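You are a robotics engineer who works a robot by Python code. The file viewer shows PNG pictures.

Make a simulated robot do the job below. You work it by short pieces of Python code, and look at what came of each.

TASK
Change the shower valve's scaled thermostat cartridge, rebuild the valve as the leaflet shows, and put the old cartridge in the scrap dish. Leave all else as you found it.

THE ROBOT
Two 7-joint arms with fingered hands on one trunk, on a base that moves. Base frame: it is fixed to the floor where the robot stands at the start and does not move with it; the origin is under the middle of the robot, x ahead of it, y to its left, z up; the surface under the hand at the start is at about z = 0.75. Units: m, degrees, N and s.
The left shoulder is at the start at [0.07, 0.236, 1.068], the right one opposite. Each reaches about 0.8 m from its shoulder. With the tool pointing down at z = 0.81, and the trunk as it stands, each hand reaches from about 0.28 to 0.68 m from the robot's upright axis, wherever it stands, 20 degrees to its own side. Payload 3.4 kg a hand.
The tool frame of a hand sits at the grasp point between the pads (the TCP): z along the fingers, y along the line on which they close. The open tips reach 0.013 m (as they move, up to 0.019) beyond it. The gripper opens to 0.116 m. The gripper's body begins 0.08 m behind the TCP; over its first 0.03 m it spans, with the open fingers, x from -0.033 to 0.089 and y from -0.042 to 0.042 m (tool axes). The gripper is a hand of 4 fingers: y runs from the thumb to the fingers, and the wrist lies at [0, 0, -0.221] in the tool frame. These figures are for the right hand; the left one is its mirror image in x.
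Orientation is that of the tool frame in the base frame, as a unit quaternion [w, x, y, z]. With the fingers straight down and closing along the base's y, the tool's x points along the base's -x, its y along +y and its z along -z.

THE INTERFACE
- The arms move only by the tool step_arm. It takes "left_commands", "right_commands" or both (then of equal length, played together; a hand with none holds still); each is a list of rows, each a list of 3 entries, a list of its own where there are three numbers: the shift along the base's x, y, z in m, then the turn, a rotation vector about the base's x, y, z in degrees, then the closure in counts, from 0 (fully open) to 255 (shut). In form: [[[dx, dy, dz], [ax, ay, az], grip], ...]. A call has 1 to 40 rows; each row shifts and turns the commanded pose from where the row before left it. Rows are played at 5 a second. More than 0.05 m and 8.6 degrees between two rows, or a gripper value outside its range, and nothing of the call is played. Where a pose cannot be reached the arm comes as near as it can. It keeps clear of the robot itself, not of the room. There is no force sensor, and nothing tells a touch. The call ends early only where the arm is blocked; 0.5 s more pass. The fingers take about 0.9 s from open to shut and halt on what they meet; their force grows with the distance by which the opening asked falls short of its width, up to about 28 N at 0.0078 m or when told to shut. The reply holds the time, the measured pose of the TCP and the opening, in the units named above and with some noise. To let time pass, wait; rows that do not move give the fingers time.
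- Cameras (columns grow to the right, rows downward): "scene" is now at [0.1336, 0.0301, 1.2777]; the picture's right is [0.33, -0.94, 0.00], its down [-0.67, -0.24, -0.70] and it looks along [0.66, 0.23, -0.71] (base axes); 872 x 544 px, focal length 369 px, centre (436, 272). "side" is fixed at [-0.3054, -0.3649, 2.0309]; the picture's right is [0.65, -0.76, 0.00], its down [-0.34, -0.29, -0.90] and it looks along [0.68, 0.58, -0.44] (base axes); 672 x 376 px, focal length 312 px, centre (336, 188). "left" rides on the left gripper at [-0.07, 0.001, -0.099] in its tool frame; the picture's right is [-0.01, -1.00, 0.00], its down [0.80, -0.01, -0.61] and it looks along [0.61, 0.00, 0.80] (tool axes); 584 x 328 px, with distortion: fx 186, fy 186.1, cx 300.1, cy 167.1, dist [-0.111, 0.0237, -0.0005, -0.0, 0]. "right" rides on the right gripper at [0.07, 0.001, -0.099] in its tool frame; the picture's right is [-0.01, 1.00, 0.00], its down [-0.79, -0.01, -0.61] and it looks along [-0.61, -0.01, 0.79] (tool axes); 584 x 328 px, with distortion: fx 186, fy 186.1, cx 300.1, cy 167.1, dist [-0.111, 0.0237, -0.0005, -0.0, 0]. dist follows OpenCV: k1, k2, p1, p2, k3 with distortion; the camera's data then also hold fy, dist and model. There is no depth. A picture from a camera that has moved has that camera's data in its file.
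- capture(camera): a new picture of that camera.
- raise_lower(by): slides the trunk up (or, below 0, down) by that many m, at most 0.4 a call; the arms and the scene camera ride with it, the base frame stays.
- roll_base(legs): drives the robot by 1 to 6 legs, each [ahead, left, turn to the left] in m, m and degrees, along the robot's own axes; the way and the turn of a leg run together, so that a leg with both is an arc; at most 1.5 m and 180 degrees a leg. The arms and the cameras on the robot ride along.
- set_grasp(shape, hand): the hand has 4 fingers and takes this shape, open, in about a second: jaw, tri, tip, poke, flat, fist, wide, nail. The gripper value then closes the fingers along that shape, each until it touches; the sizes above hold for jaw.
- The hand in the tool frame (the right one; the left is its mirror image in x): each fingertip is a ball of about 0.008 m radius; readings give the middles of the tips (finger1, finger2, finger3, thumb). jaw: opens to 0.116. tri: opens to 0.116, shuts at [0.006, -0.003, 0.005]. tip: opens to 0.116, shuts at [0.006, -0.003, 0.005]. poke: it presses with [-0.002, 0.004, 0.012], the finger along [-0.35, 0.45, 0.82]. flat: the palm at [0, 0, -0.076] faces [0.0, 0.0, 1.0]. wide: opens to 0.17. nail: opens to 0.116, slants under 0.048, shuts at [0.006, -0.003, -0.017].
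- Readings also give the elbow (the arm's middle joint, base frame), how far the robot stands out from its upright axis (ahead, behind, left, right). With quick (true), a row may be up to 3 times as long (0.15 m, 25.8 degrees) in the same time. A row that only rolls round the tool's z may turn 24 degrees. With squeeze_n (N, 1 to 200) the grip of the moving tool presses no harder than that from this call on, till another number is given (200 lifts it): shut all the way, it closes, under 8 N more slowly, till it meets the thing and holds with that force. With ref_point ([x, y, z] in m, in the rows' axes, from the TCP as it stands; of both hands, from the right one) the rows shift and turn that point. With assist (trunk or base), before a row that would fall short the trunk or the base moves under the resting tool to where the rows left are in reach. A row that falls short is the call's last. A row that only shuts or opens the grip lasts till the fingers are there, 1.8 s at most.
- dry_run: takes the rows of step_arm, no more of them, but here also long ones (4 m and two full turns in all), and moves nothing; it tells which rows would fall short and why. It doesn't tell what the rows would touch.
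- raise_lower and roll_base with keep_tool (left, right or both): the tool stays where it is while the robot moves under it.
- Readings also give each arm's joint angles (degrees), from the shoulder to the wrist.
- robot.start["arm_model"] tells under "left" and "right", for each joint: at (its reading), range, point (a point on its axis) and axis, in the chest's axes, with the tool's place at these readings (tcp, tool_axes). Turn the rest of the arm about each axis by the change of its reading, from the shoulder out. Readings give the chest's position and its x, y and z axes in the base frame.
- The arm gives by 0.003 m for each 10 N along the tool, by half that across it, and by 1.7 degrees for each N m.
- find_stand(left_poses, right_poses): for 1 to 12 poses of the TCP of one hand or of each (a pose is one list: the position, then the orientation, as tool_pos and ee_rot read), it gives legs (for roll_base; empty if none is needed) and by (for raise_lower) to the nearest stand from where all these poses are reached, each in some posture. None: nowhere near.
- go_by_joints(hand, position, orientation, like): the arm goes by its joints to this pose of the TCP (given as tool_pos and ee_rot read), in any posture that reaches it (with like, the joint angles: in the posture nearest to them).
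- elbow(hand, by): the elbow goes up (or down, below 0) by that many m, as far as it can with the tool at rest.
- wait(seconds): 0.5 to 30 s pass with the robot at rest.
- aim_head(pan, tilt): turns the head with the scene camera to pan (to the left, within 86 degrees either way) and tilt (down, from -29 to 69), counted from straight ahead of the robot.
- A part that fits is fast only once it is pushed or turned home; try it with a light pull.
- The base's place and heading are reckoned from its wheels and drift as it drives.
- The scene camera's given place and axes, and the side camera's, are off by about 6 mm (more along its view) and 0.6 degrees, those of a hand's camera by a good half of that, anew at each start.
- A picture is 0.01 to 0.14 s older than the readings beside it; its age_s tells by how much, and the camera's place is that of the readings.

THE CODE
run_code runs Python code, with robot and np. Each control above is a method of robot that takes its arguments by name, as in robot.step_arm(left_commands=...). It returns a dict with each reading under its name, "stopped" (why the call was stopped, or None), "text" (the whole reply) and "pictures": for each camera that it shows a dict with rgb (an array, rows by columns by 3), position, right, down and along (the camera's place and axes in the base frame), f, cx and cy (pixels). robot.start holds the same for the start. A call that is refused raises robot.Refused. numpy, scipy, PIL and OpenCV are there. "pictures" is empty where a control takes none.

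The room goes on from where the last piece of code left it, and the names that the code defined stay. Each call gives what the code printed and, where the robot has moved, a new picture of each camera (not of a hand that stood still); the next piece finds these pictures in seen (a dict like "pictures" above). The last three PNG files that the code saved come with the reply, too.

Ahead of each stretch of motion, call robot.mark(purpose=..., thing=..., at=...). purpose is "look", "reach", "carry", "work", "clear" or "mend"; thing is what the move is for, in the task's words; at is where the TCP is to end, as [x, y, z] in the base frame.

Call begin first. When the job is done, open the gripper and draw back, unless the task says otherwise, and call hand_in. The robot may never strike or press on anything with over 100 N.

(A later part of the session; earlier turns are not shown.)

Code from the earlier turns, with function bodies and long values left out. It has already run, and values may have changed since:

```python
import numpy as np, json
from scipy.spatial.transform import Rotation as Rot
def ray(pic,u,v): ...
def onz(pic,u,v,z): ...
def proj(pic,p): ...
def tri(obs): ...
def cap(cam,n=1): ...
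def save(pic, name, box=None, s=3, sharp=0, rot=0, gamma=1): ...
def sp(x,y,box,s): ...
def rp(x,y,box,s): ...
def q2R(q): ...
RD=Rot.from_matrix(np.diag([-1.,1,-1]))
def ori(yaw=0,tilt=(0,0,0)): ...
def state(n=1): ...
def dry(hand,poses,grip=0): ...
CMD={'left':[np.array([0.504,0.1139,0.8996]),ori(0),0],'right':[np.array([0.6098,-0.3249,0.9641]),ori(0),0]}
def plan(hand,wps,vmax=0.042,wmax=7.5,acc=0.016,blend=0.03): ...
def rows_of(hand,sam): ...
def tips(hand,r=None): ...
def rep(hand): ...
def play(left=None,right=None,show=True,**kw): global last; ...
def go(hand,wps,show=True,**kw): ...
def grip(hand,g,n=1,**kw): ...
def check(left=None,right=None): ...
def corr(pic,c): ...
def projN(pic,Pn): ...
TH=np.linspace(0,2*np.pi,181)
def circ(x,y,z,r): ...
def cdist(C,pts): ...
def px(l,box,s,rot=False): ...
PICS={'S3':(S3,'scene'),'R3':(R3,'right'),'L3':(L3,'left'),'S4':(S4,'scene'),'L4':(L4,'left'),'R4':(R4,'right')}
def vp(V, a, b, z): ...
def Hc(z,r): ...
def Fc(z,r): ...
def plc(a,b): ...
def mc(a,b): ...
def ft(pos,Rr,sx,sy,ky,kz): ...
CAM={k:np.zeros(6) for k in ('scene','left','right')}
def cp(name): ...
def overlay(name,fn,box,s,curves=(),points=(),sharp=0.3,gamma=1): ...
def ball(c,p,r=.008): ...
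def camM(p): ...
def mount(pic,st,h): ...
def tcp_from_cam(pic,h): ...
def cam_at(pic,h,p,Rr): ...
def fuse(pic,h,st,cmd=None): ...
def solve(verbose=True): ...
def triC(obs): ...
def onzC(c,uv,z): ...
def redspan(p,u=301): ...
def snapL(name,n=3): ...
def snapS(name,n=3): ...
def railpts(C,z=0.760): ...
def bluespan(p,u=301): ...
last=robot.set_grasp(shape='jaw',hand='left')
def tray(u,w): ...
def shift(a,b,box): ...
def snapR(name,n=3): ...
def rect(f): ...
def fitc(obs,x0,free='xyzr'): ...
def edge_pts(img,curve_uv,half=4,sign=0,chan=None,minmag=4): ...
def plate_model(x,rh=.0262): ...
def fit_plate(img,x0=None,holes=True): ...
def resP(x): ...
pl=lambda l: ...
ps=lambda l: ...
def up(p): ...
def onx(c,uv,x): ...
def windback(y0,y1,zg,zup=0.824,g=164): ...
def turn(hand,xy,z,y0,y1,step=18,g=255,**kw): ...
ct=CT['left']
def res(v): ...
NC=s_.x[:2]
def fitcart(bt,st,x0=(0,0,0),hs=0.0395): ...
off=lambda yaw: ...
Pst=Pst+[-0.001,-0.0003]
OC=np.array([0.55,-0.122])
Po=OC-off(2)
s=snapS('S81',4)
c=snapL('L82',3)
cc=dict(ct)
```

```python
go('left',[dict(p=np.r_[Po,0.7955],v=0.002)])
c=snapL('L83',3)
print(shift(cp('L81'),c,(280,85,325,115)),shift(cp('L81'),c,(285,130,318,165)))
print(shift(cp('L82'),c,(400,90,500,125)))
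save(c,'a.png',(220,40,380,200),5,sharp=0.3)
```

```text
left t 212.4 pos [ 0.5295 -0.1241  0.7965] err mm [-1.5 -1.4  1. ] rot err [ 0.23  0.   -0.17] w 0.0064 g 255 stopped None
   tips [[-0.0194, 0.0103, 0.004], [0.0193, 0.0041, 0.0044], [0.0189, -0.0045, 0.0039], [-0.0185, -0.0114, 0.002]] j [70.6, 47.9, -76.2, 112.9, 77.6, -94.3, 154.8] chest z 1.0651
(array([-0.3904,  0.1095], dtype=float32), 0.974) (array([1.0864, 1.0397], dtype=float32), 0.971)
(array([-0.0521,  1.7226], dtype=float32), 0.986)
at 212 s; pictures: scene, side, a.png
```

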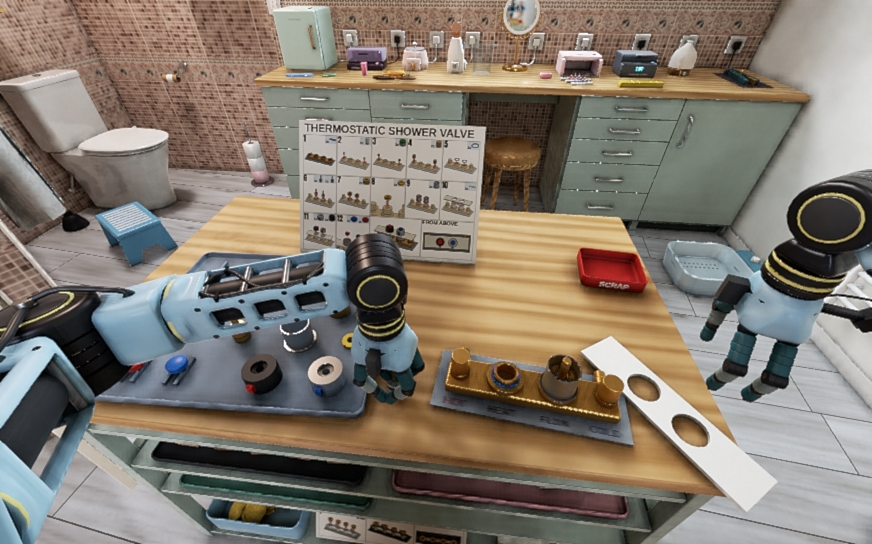

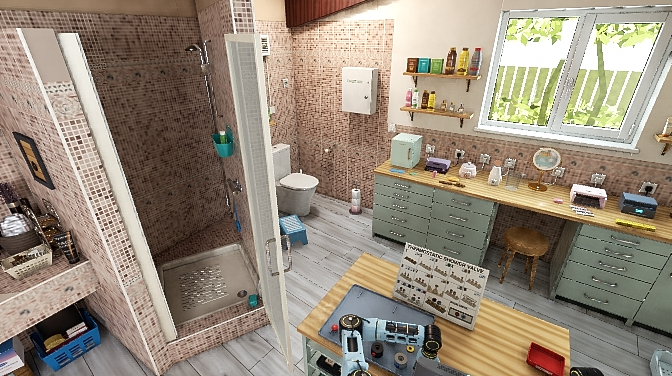

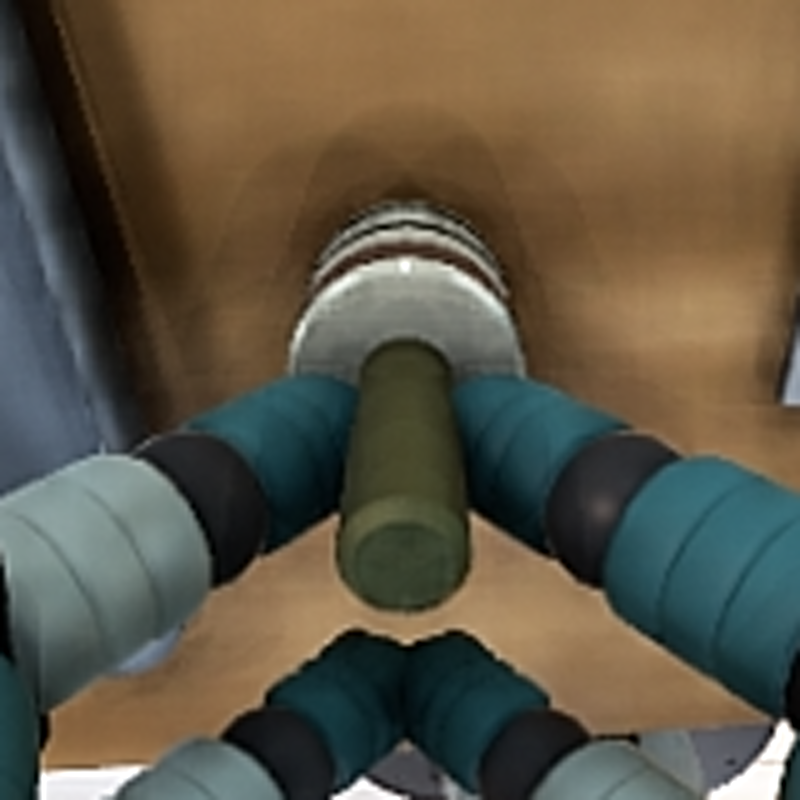

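```python
robot.mark(purpose='clear',thing='old cartridge',at=[float(Po[0]),float(Po[1]),0.85])
grip('left',195,show=False)
Pn=NC-off(2)
robot.mark(purpose='reach',thing='new cartridge',at=[float(Pn[0]),float(Pn[1]),0.803])
go('left',[dict(p=np.r_[Po,0.862],v=0.03,b=0.02),dict(p=np.r_[Pn,0.868],b=0.025),dict(p=np.r_[Pn,0.815],v=0.02)])
c=snapL('L84',3)
cc=dict(ct);cc['rgb']=c['rgb']
overlay(cc,'a.png',(220,30,380,190),6,curves=[circ(-0.019,0,0.815-0.7855,0.015),circ(-0.019,0,0.815-0.825,0.006),circ(-0.019,0,0.815-0.7555,0.015)],points=list(np.array(last['left_fingertips'])))
```

```text
left t 217.9 pos [0.5669 0.1859 0.815 ] err mm [ 0.6 -0.9  0. ] rot err [0.11 0.12 0.06] w 0.0284 g 195 stopped None
   tips [[-0.0191, 0.0221, 0.0036], [0.0186, 0.0209, 0.0047], [0.0184, -0.0217, 0.0041], [-0.0192, -0.022, 0.0038]] j [69.2, 76.0, -69.7, 86.6, 84.9, -89.9, 101.7] chest z 1.0658
at 218 s; pictures: scene, left, side, a.png
```

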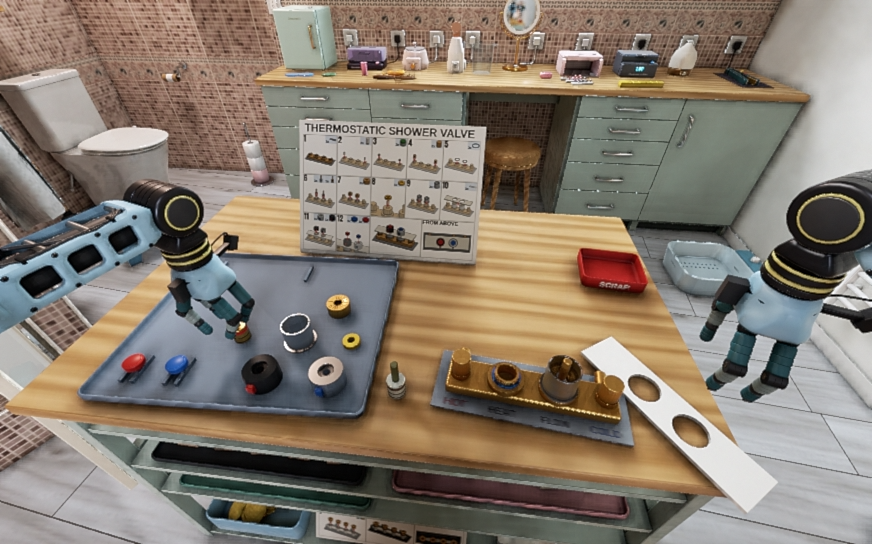

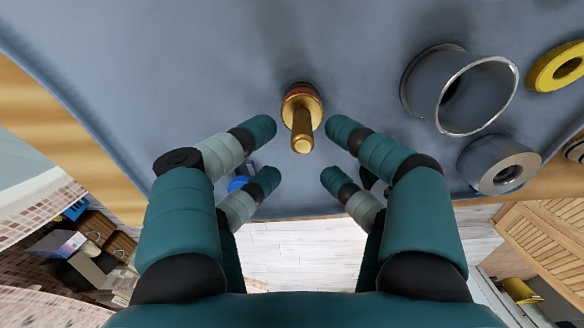

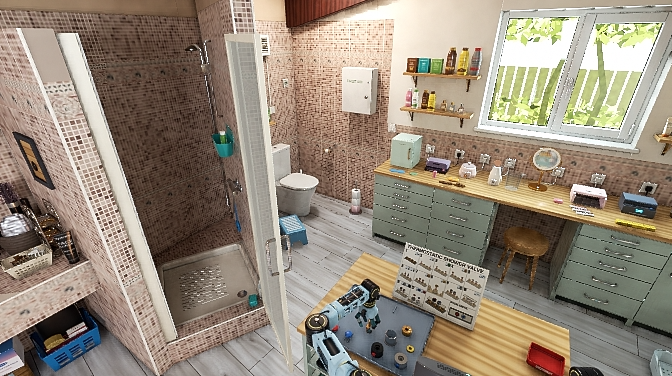

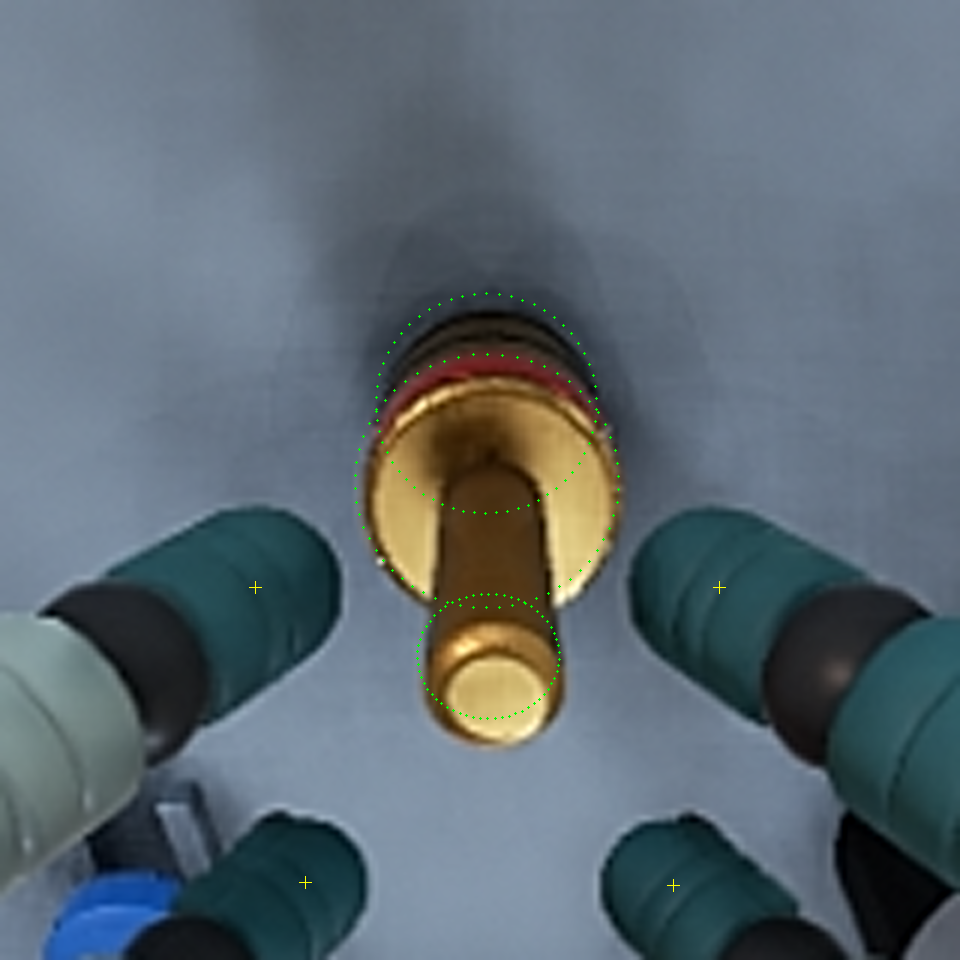

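```python
Pn=Pn+[-0.002,-0.0005]
go('left',[dict(p=np.r_[Pn,0.8025],v=0.008,g=207)])
c=snapL('L85',3)
cc=dict(ct);cc['rgb']=c['rgb']
overlay(cc,'a.png',(220,60,380,220),6,curves=[circ(-0.019,0,0.826-0.808,0.015),circ(-0.019,0,0.826-0.8475,0.006)],points=list(np.array(last['left_fingertips'])))
```

```text
left t 218.9 pos [0.5641 0.1843 0.8029] err mm [-0.2 -2.   0.4] rot err [-0.    0.23 -0.17] w 0.0217 g 207 stopped None
   tips [[-0.0186, 0.0185, 0.0039], [0.0191, 0.0163, 0.0043], [0.0192, -0.0186, 0.0041], [-0.0194, -0.0192, 0.0036]] j [67.6, 76.4, -70.2, 87.3, 84.8, -87.8, 101.9] chest z 1.0658
at 219 s; pictures: scene, left, side, a.png
```

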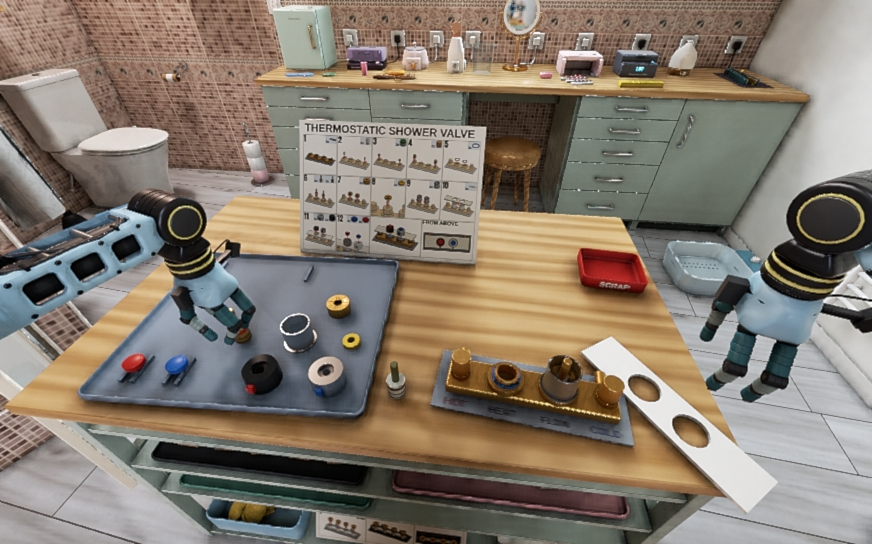

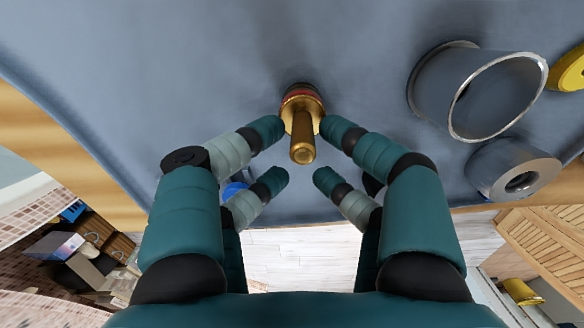

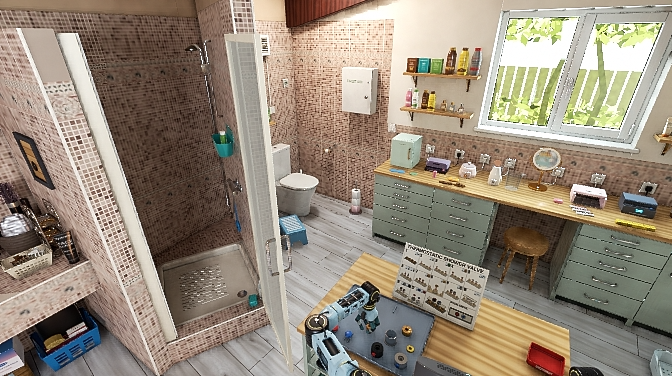

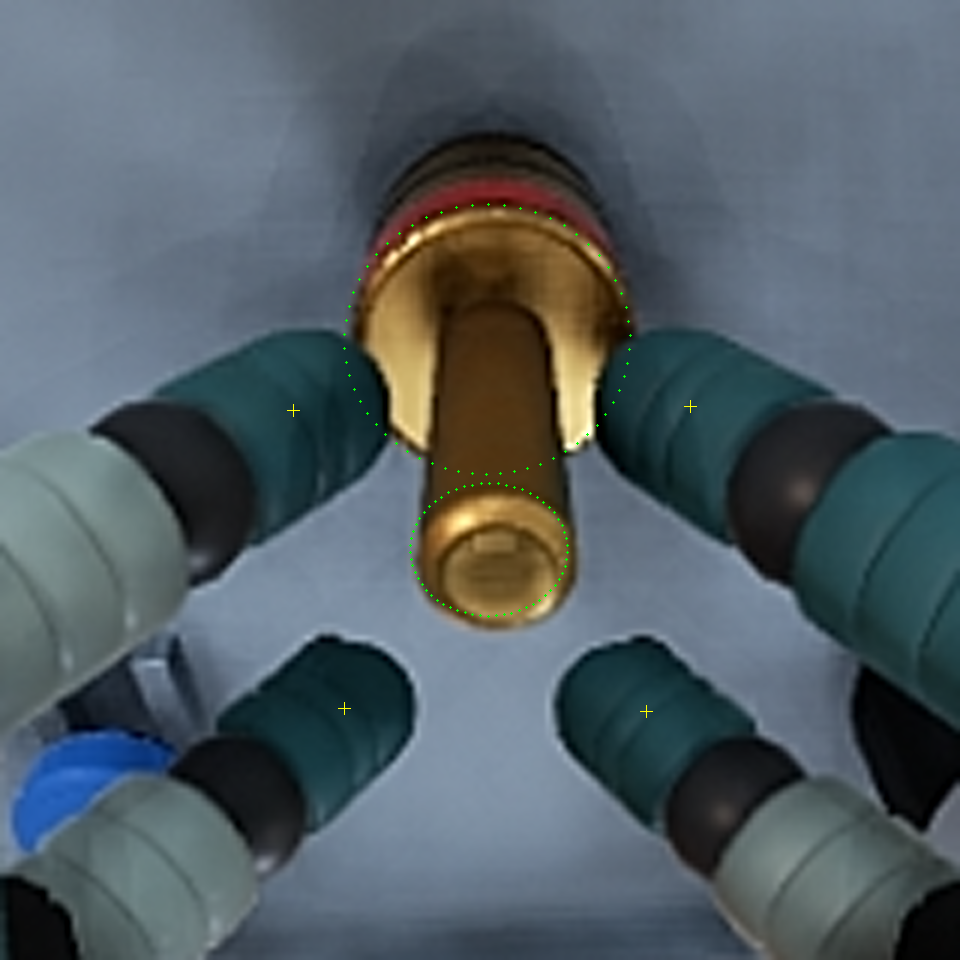

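```python
play(left=[(np.r_[Pn+[-0.0003,-0.0003],0.8025],ori(2),255)])
c=snapL('L86',3)
cc=dict(ct);cc['rgb']=c['rgb']
overlay(cc,'a.png',(220,60,380,220),6,curves=[circ(-0.019,0,0.826-0.808,0.015),circ(-0.019,0,0.826-0.8475,0.006)],points=list(np.array(last['left_fingertips'])))
```

```text
left t 220.4 pos [0.5646 0.1849 0.8016] err mm [ 0.6 -1.1 -0.9] rot err [-0.    0.11 -0.17] w 0.0045 g 255 stopped None
   tips [[-0.0194, 0.011, 0.0044], [0.0194, 0.0038, 0.0039], [0.0191, -0.0074, 0.0041], [-0.019, -0.0109, 0.0043]] j [67.6, 76.4, -70.2, 87.3, 84.8, -87.7, 102.0] chest z 1.0658
at 220 s; pictures: scene, left, side, a.png
```

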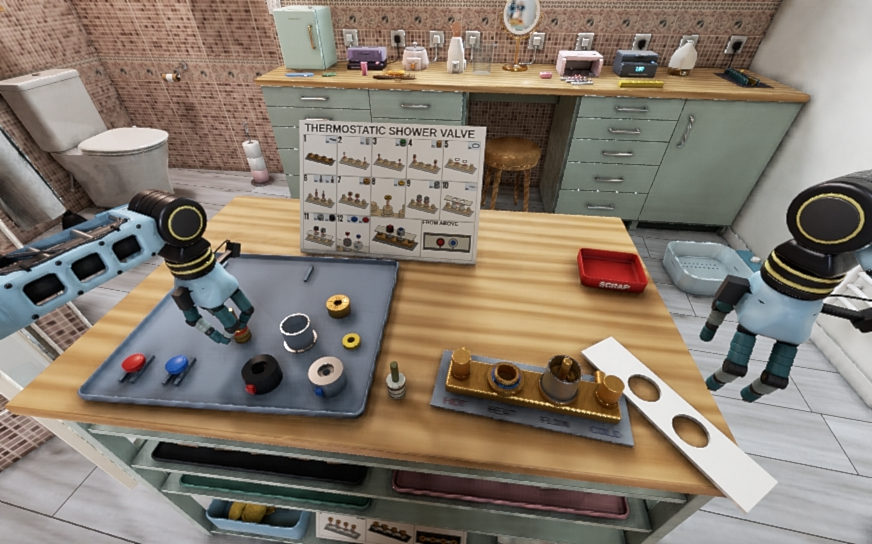

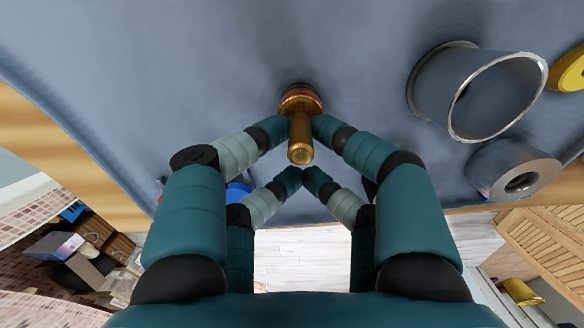

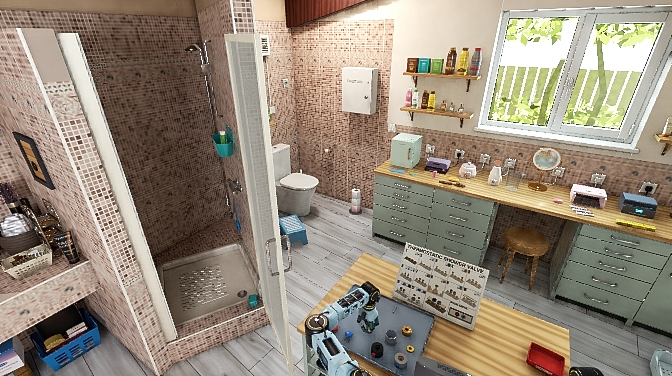

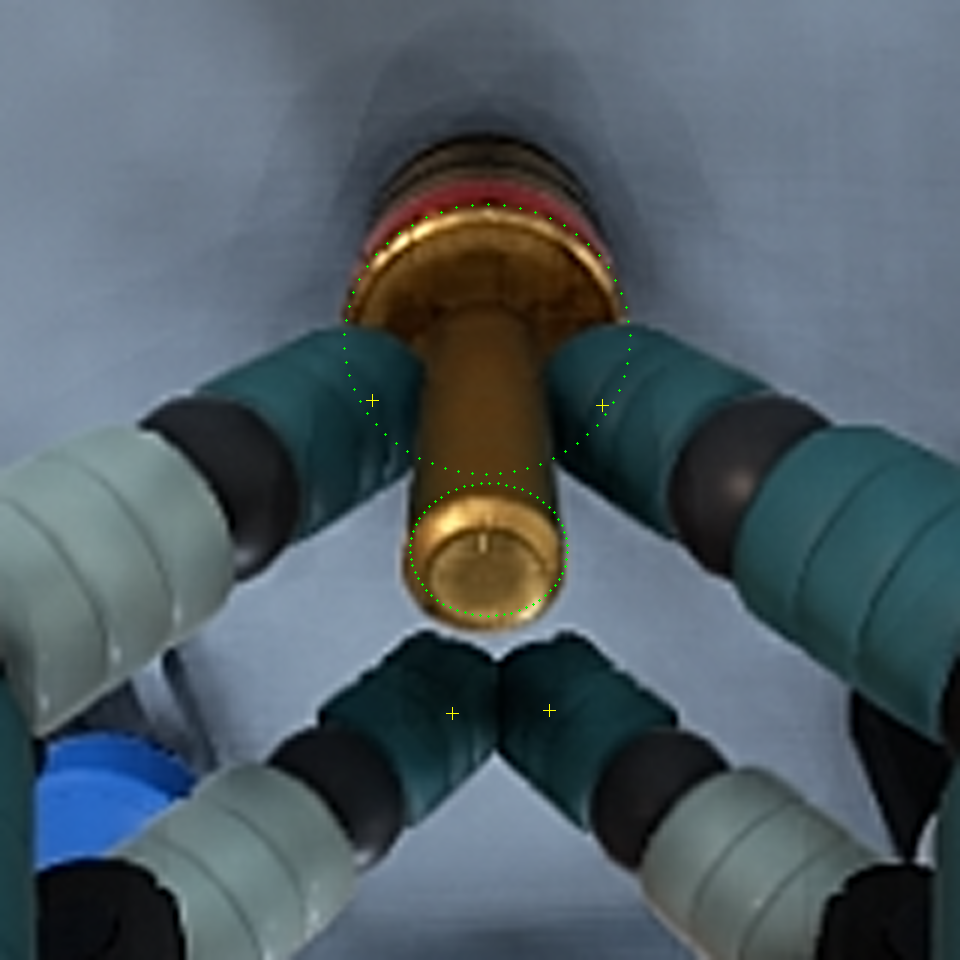

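```python
Pi=Pst+[0.0008,0.0003]
robot.mark(purpose='carry',thing='new cartridge',at=[float(Pi[0]),float(Pi[1]),0.825])
p0=CMD['left'][0]
go('left',[dict(p=np.r_[p0[:2],0.815],v=0.01,b=0.004),dict(p=np.r_[p0[:2]+[0.003,-0.005],0.885],v=0.025,b=0.025),dict(p=[0.592,-0.11,0.895],v=0.04,b=0.03),dict(p=np.r_[Pi,0.892],v=0.035,b=0.014),dict(p=np.r_[Pi,0.849],v=0.012)],acc=0.008)
c=snapL('L87',3)
cc=dict(ct);cc['rgb']=c['rgb']
dz=0.849-0.826
overlay(cc,'a.png',(230,40,370,180),7,curves=[circ(-0.019,0,0.826-0.808,0.015),circ(-0.019,0,0.826-0.8475,0.006),circ(-0.019,0,0.047,0.015),circ(-0.019,0,0.849-0.7872,0.0222),circ(-0.019,0,0.849-0.7945,0.018)])
s=snapS('S87',4);save(s,'b.png',(465,325,545,405),12,sharp=0.4)
```

```text
left t 226.2 pos [ 0.5781 -0.2917  0.8497] err mm [-1.7 -2.6  0.7] rot err [ 0.23  0.12 -0.05] w 0.0 g 255 stopped None
   tips [[-0.0191, 0.0051, 0.0044], [0.0187, 0.0048, 0.0056], [0.019, -0.0043, 0.0046], [-0.0189, -0.0056, 0.003]] j [80.9, 12.2, -77.7, 83.1, 79.8, -99.2, 161.0] chest z 1.0667
at 226 s; pictures: scene, left, side, a.png, b.png
```

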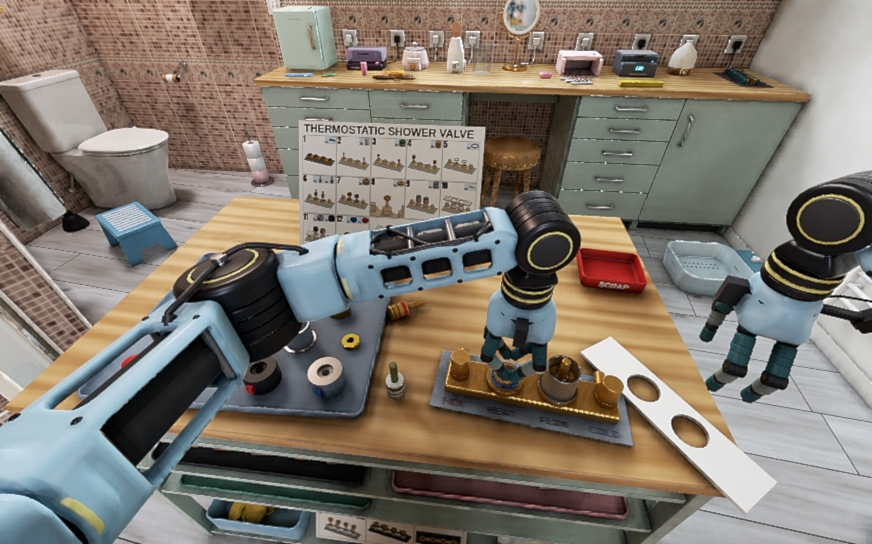

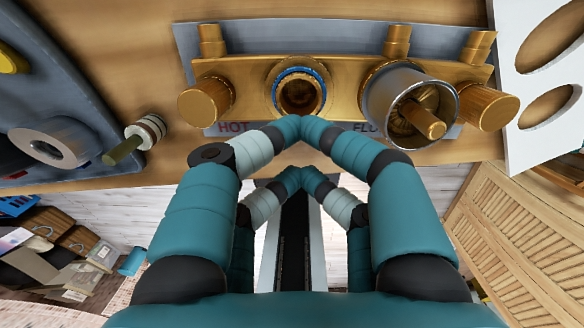

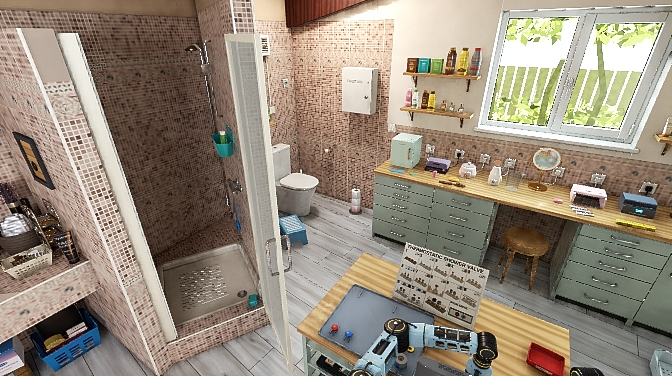

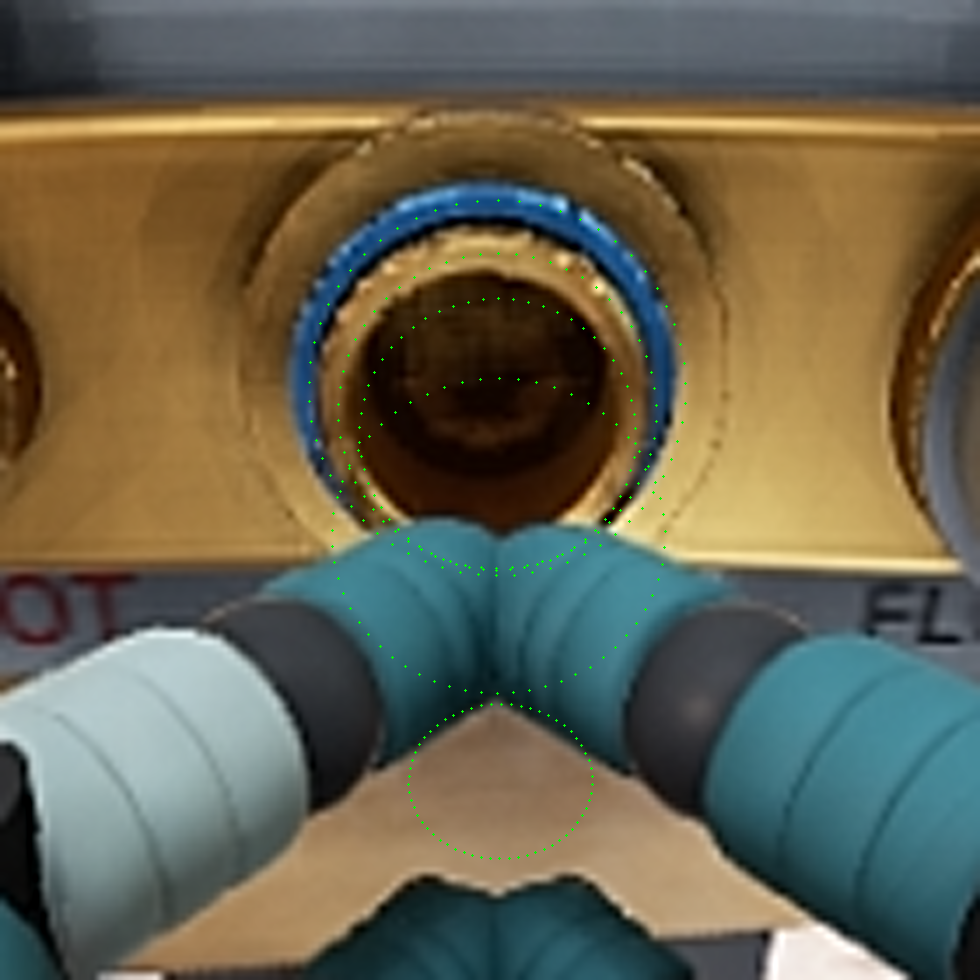

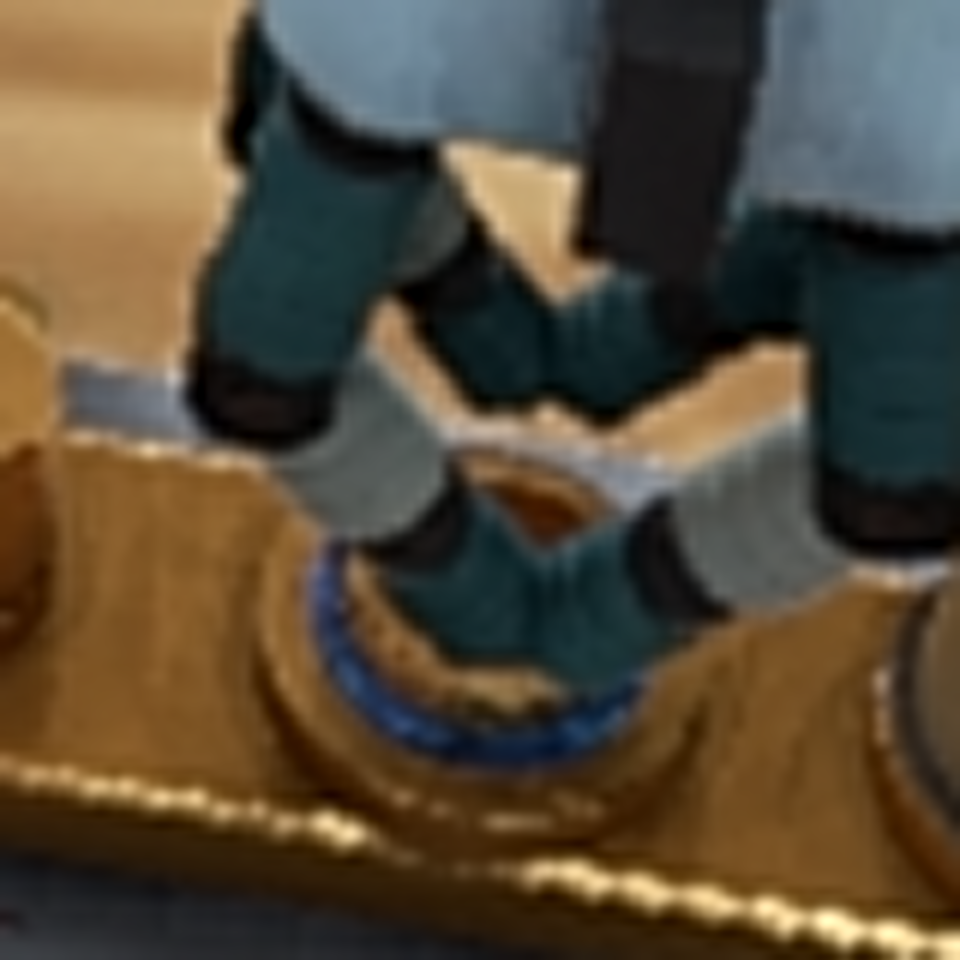

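```python
s=snapS('S88',4);save(s,'a.png',(365,275,455,345),12,sharp=0.4)
print(shift(cp('S87'),s,(385,295,430,325)))
save(s,'b.png',(220,250,480,420),5,sharp=0.3)
sd=cap('side',3);PICS['D88']=(sd,'side');save(sd,'c.png',(370,300,480,376),9,sharp=0.4)
print(CAM.keys())
```

```text
(array([-0.0083, -0.0087], dtype=float32), 1.0)
dict_keys(['scene', 'left', 'right'])
at 226 s; pictures: a.png, b.png, c.png
```

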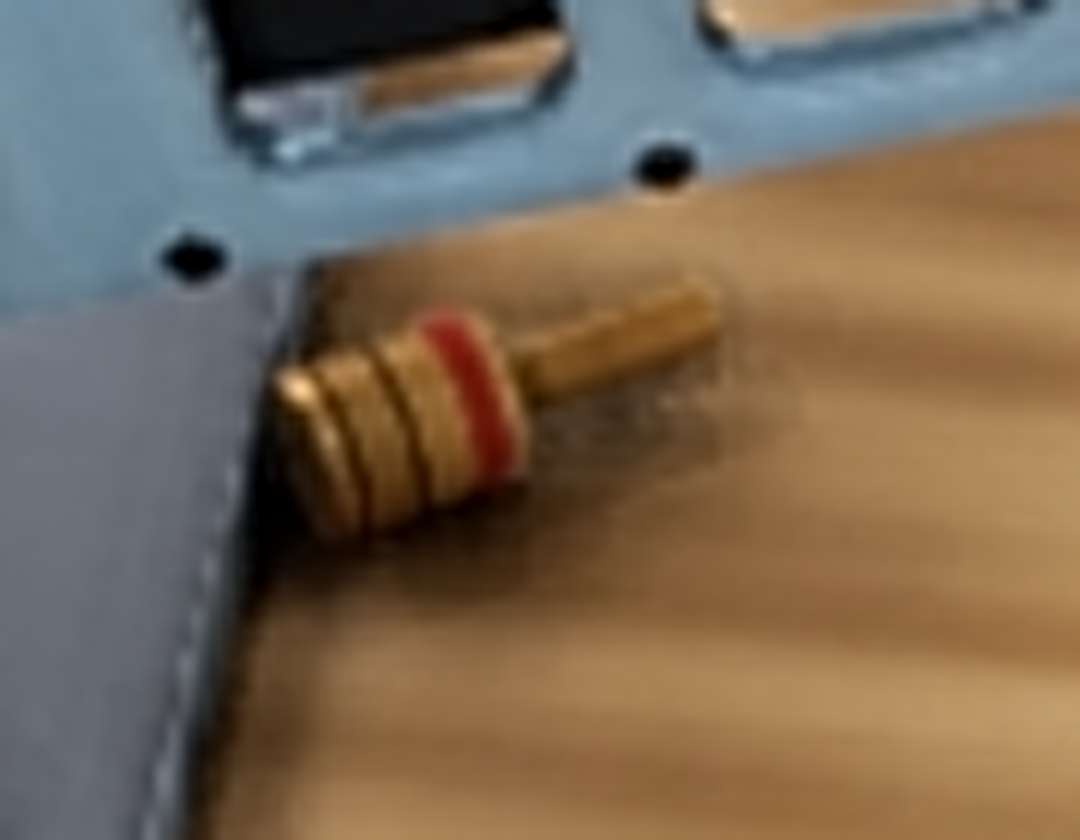

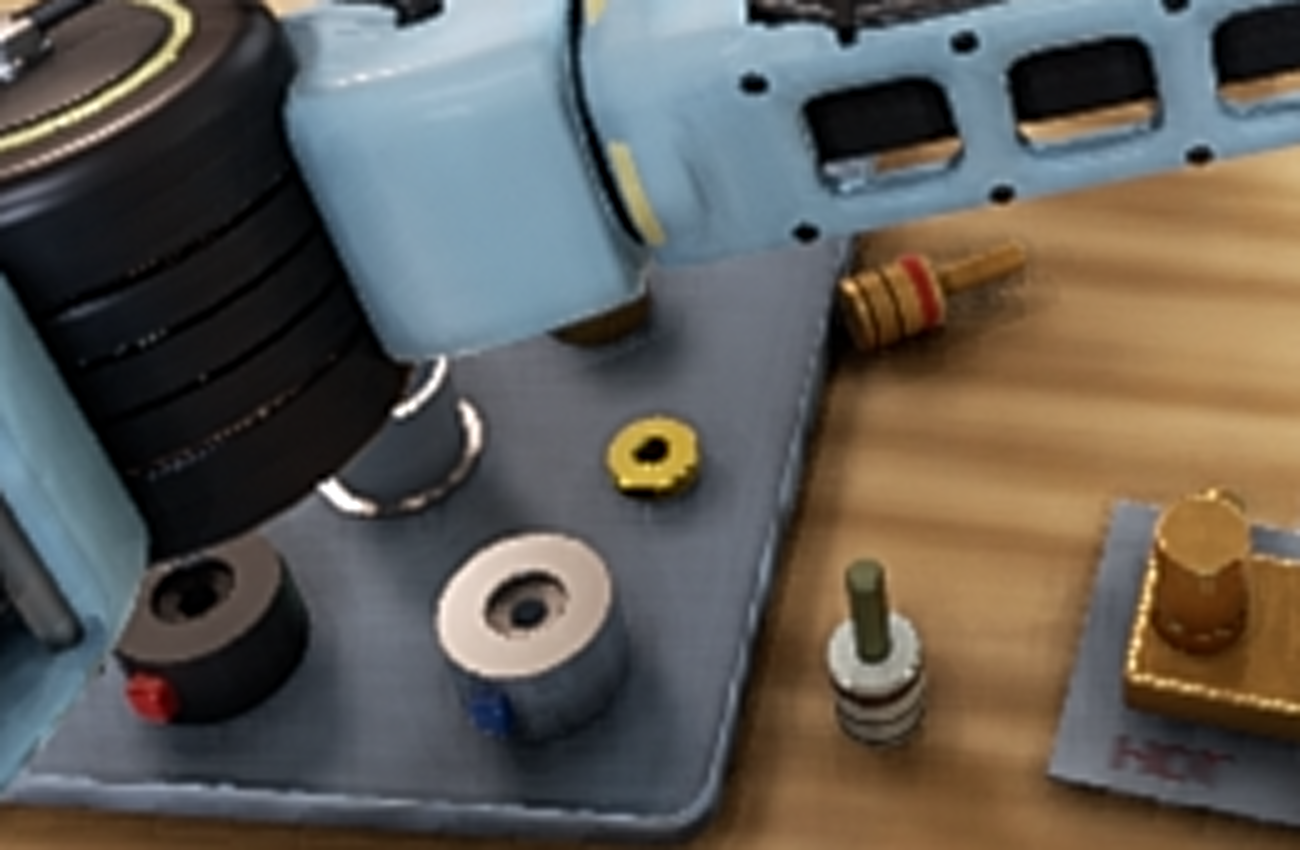

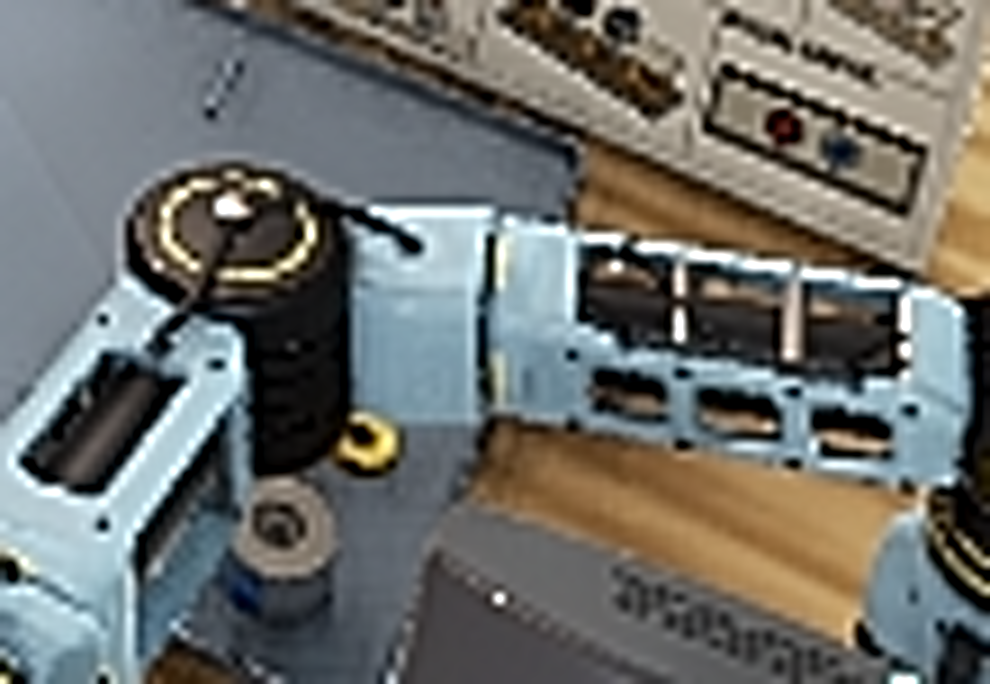

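```python
S=cp('S88');b=(365,275,455,345)
def circ3(c,a,r):
    a=np.array(a,float);a/=np.linalg.norm(a);u=np.cross(a,[0.1,0.2,1.0] if abs(a[2])<0.9 else [1,0,0]);u/=np.linalg.norm(u);v=np.cross(a,u)
    return np.array(c)+r*(np.outer(np.cos(TH),u)+np.outer(np.sin(TH),v))
pb=onzC(S,sp(318,455,b,12),0.765);pe=onzC(S,sp(708,308,b,12),0.765);print(pb,pe,np.linalg.norm(pe-pb),np.degrees(np.arctan2(*(pe-pb)[1::-1])))
a=(pe-pb)/np.linalg.norm(pe-pb);B0=(pb+pe)/2-a*0.0345
overlay('S88','a.png',b,12,curves=[circ3(B0,a,0.015),circ3(B0+a*0.03,a,0.015),circ3(B0+a*0.0695,a,0.006)])
for uv in [(290,290),(245,480),(200,650),(150,830)]: print(onzC(S,sp(*uv,b,12),0.766))
print([ (j['range']) for j in robot.start['arm_model']['left']['joints']] if 'joints' in robot.start['arm_model']['left'] else robot.start['arm_model']['left'])
```

```text
[ 0.704  -0.0617  0.765 ] [ 0.7522 -0.1136  0.765 ] 0.07085456717533613 -47.1408306242429
[ 0.738  -0.0447  0.766 ]
[ 0.695  -0.0526  0.766 ]
[ 0.6595 -0.0584  0.766 ]
[ 0.6246 -0.0637  0.766 ]
{'at': [27.29, 70.66, -7.76, 111.4, 80.42, -115.08, 115.2], 'range': [[-66.0, 170.0], [-23.0, 147.0], [-147.0, 147.0], [2.0, 144.0], [-164.0, 164.0], [-115.0, 115.0], [-172.0, 172.0]], 'point': [[0.0671, 0.1677, 0.0005], [0.0671, 0.2346, 0.0006], [0.0796, 0.3121, -0.0234], [0.1357, 0.4915, -0.0696], [0.229, 0.4787, -0.0324], [0.3978, 0.3989, 0.0557], [0.398, 0.399, 0.0007]], 'axis': [[0.0, -1.0, -0.0014], [0.8874, -0.0006, 0.461], [-0.1527, -0.944, 0.2926], [0.3112, -0.3269, -0.8923], [-0.8176, 0.3865, -0.4267], [-0.4259, -0.9048, -0.0035], [-0.0043, -0.0018, 1.0]], 'slides': [False, False, False, False, False, False, False], 'tcp': [0.3987, 0.3994, -0.1657], 'tool_axes': [[-1.0, 0.0001, -0.0043], [0.0001, 1.0, 0.0018], [0.0043, 0.0018, -1.0]]}
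at 226 s; pictures: a.png
```

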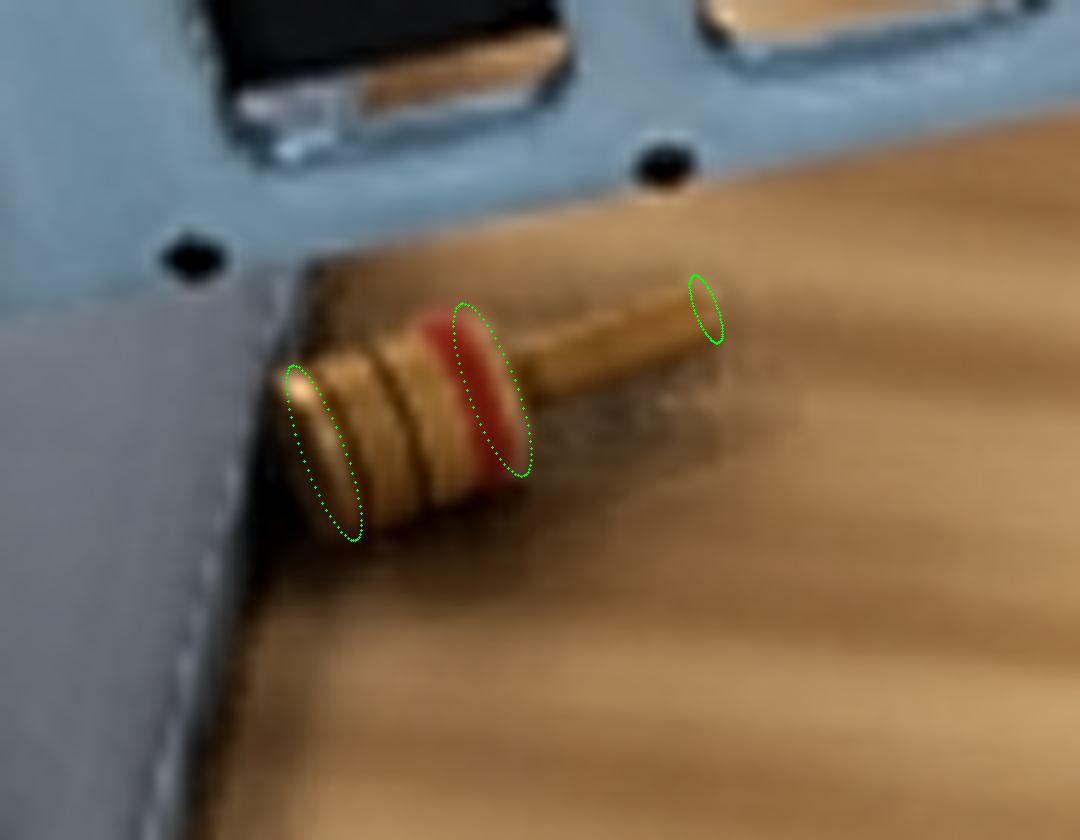

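```python
def oriH(psi): return Rot.from_euler('z',psi,degrees=True)*Rot.from_euler('y',-90,degrees=True)*RD
print(oriH(0).as_matrix().round(2))
def dry(hand,wps):
    sam=[(np.array(w[0],float),w[1],w[2]) for w in wps]
    r=robot.dry_run(**{hand+'_commands':rows_of(hand,sam)});print(r['text'][:700]);return r
Pg=B0+a*0.041;print(Pg)
r=dry('left',[([0.60,-0.27,0.88],ori(2),155),(np.r_[Pg[:2],0.84],ori(-47),155),(np.r_[Pg[:2],0.769],ori(-47),155)])
for psi in (0,-15,-30,-47):
    print(psi)
    r=dry('left',[([0.60,-0.27,0.88],ori(2),155),(np.r_[Pg[:2],0.84],ori(-47),155),(np.r_[Pg[:2],0.769],ori(-47),155),(np.r_[Pg[:2],0.82],ori(-47),155),([0.62,-0.26,0.90],oriH(psi),255),([0.595,-0.289,0.86],oriH(psi),255),([0.595,-0.289,0.82],oriH(psi),255)])
print(r.keys())
print(onzC(S,(301,254),0.75),onzC(S,(476,264),0.75))
```

```text
[[-0.  0.  1.]
 [ 0.  1.  0.]
 [-1.  0. -0.]]
[ 0.7325 -0.0924  0.765 ]
every row is in reach
left fingertips at the last pose, as now bent (base frame): [[0.749, -0.105, 0.765], [0.723, -0.077, 0.764], [0.715, -0.084, 0.764], [0.741, -0.112, 0.766]]
0
every row is in reach
left fingertips at the last pose, as now bent (base frame): [[0.598, -0.286, 0.839], [0.599, -0.286, 0.801], [0.599, -0.296, 0.801], [0.597, -0.296, 0.839]]
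-15
every row is in reach
left fingertips at the last pose, as now bent (base frame): [[0.6, -0.287, 0.839], [0.601, -0.287, 0.801], [0.598, -0.297, 0.801], [0.596, -0.297, 0.839]]
-30
every row is in reach
left fingertips at the last pose, as now bent (base frame): [[0.6, -0.289, 0.839], [0.601, -0.289, 0.801], [0.596, -0.298, 0.801], [0.595, -0.297, 0.839]]
-47
every row is in reach
left fingertips at the last pose, as now bent (base frame): [[0.601, -0.29, 0.839], [0.602, -0.291, 0.801], [0.594, -0.298, 0.801], [0.593, -0.297, 0.839]]
dict_keys(['stopped', 'text', 'every row is in reach', 'left fingertips at the last pose, as now bent (base frame)', 'pictures'])
[0.8462 0.2183 0.75  ] [ 0.912  -0.1946  0.75  ]
at 226 s; pictures: scene, side
```

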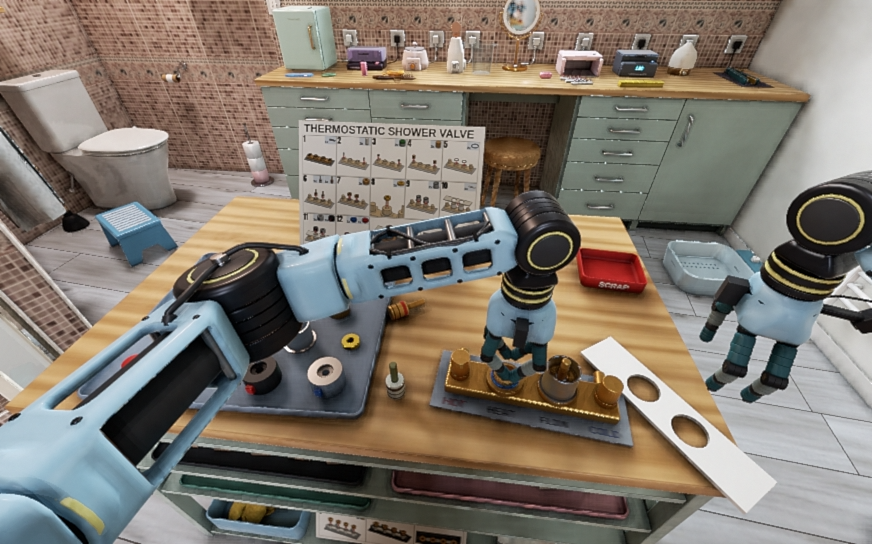

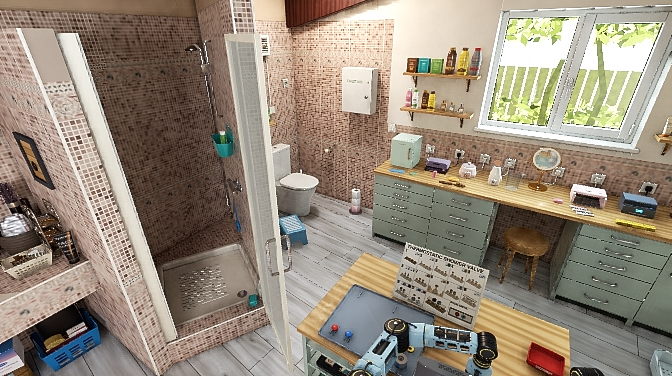

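```python
robot.mark(purpose='mend',thing='new cartridge',at=[0.7325,-0.0924,0.769])
go('left',[dict(p=[0.585,-0.28,0.872],g=235,b=0.015),dict(p=np.r_[Pg[:2]+[-0.01,-0.015],0.855],R=ori(-43),g=160,b=0.03),dict(p=np.r_[Pg[:2],0.802],R=ori(-47),g=155,v=0.025)])
c=snapL('L89',3)
overlay('L89','a.png',(220,50,380,210),6,curves=[circ3(B0,a,0.015),circ3(B0+a*0.03,a,0.015),circ3(B0+a*0.0695,a,0.006)])
s=snapS('S89',3);save(s,'b.png',(355,245,465,345),9,sharp=0.4)
```

```text
left t 228.9 pos [ 0.7297 -0.0936  0.8013] err mm [-2.8 -1.2 -0.7] rot err [ 0.26  0.01 -0.03] w 0.0442 g 155 stopped None
   tips [[-0.0193, 0.0297, 0.005], [0.0182, 0.0302, 0.0048], [0.0192, -0.0304, 0.0052], [-0.0197, -0.0304, 0.0056]] j [80.7, 17.6, -76.7, 42.9, 76.2, -90.4, 67.0] chest z 1.0667
at 229 s; pictures: scene, left, side, a.png, b.png
```

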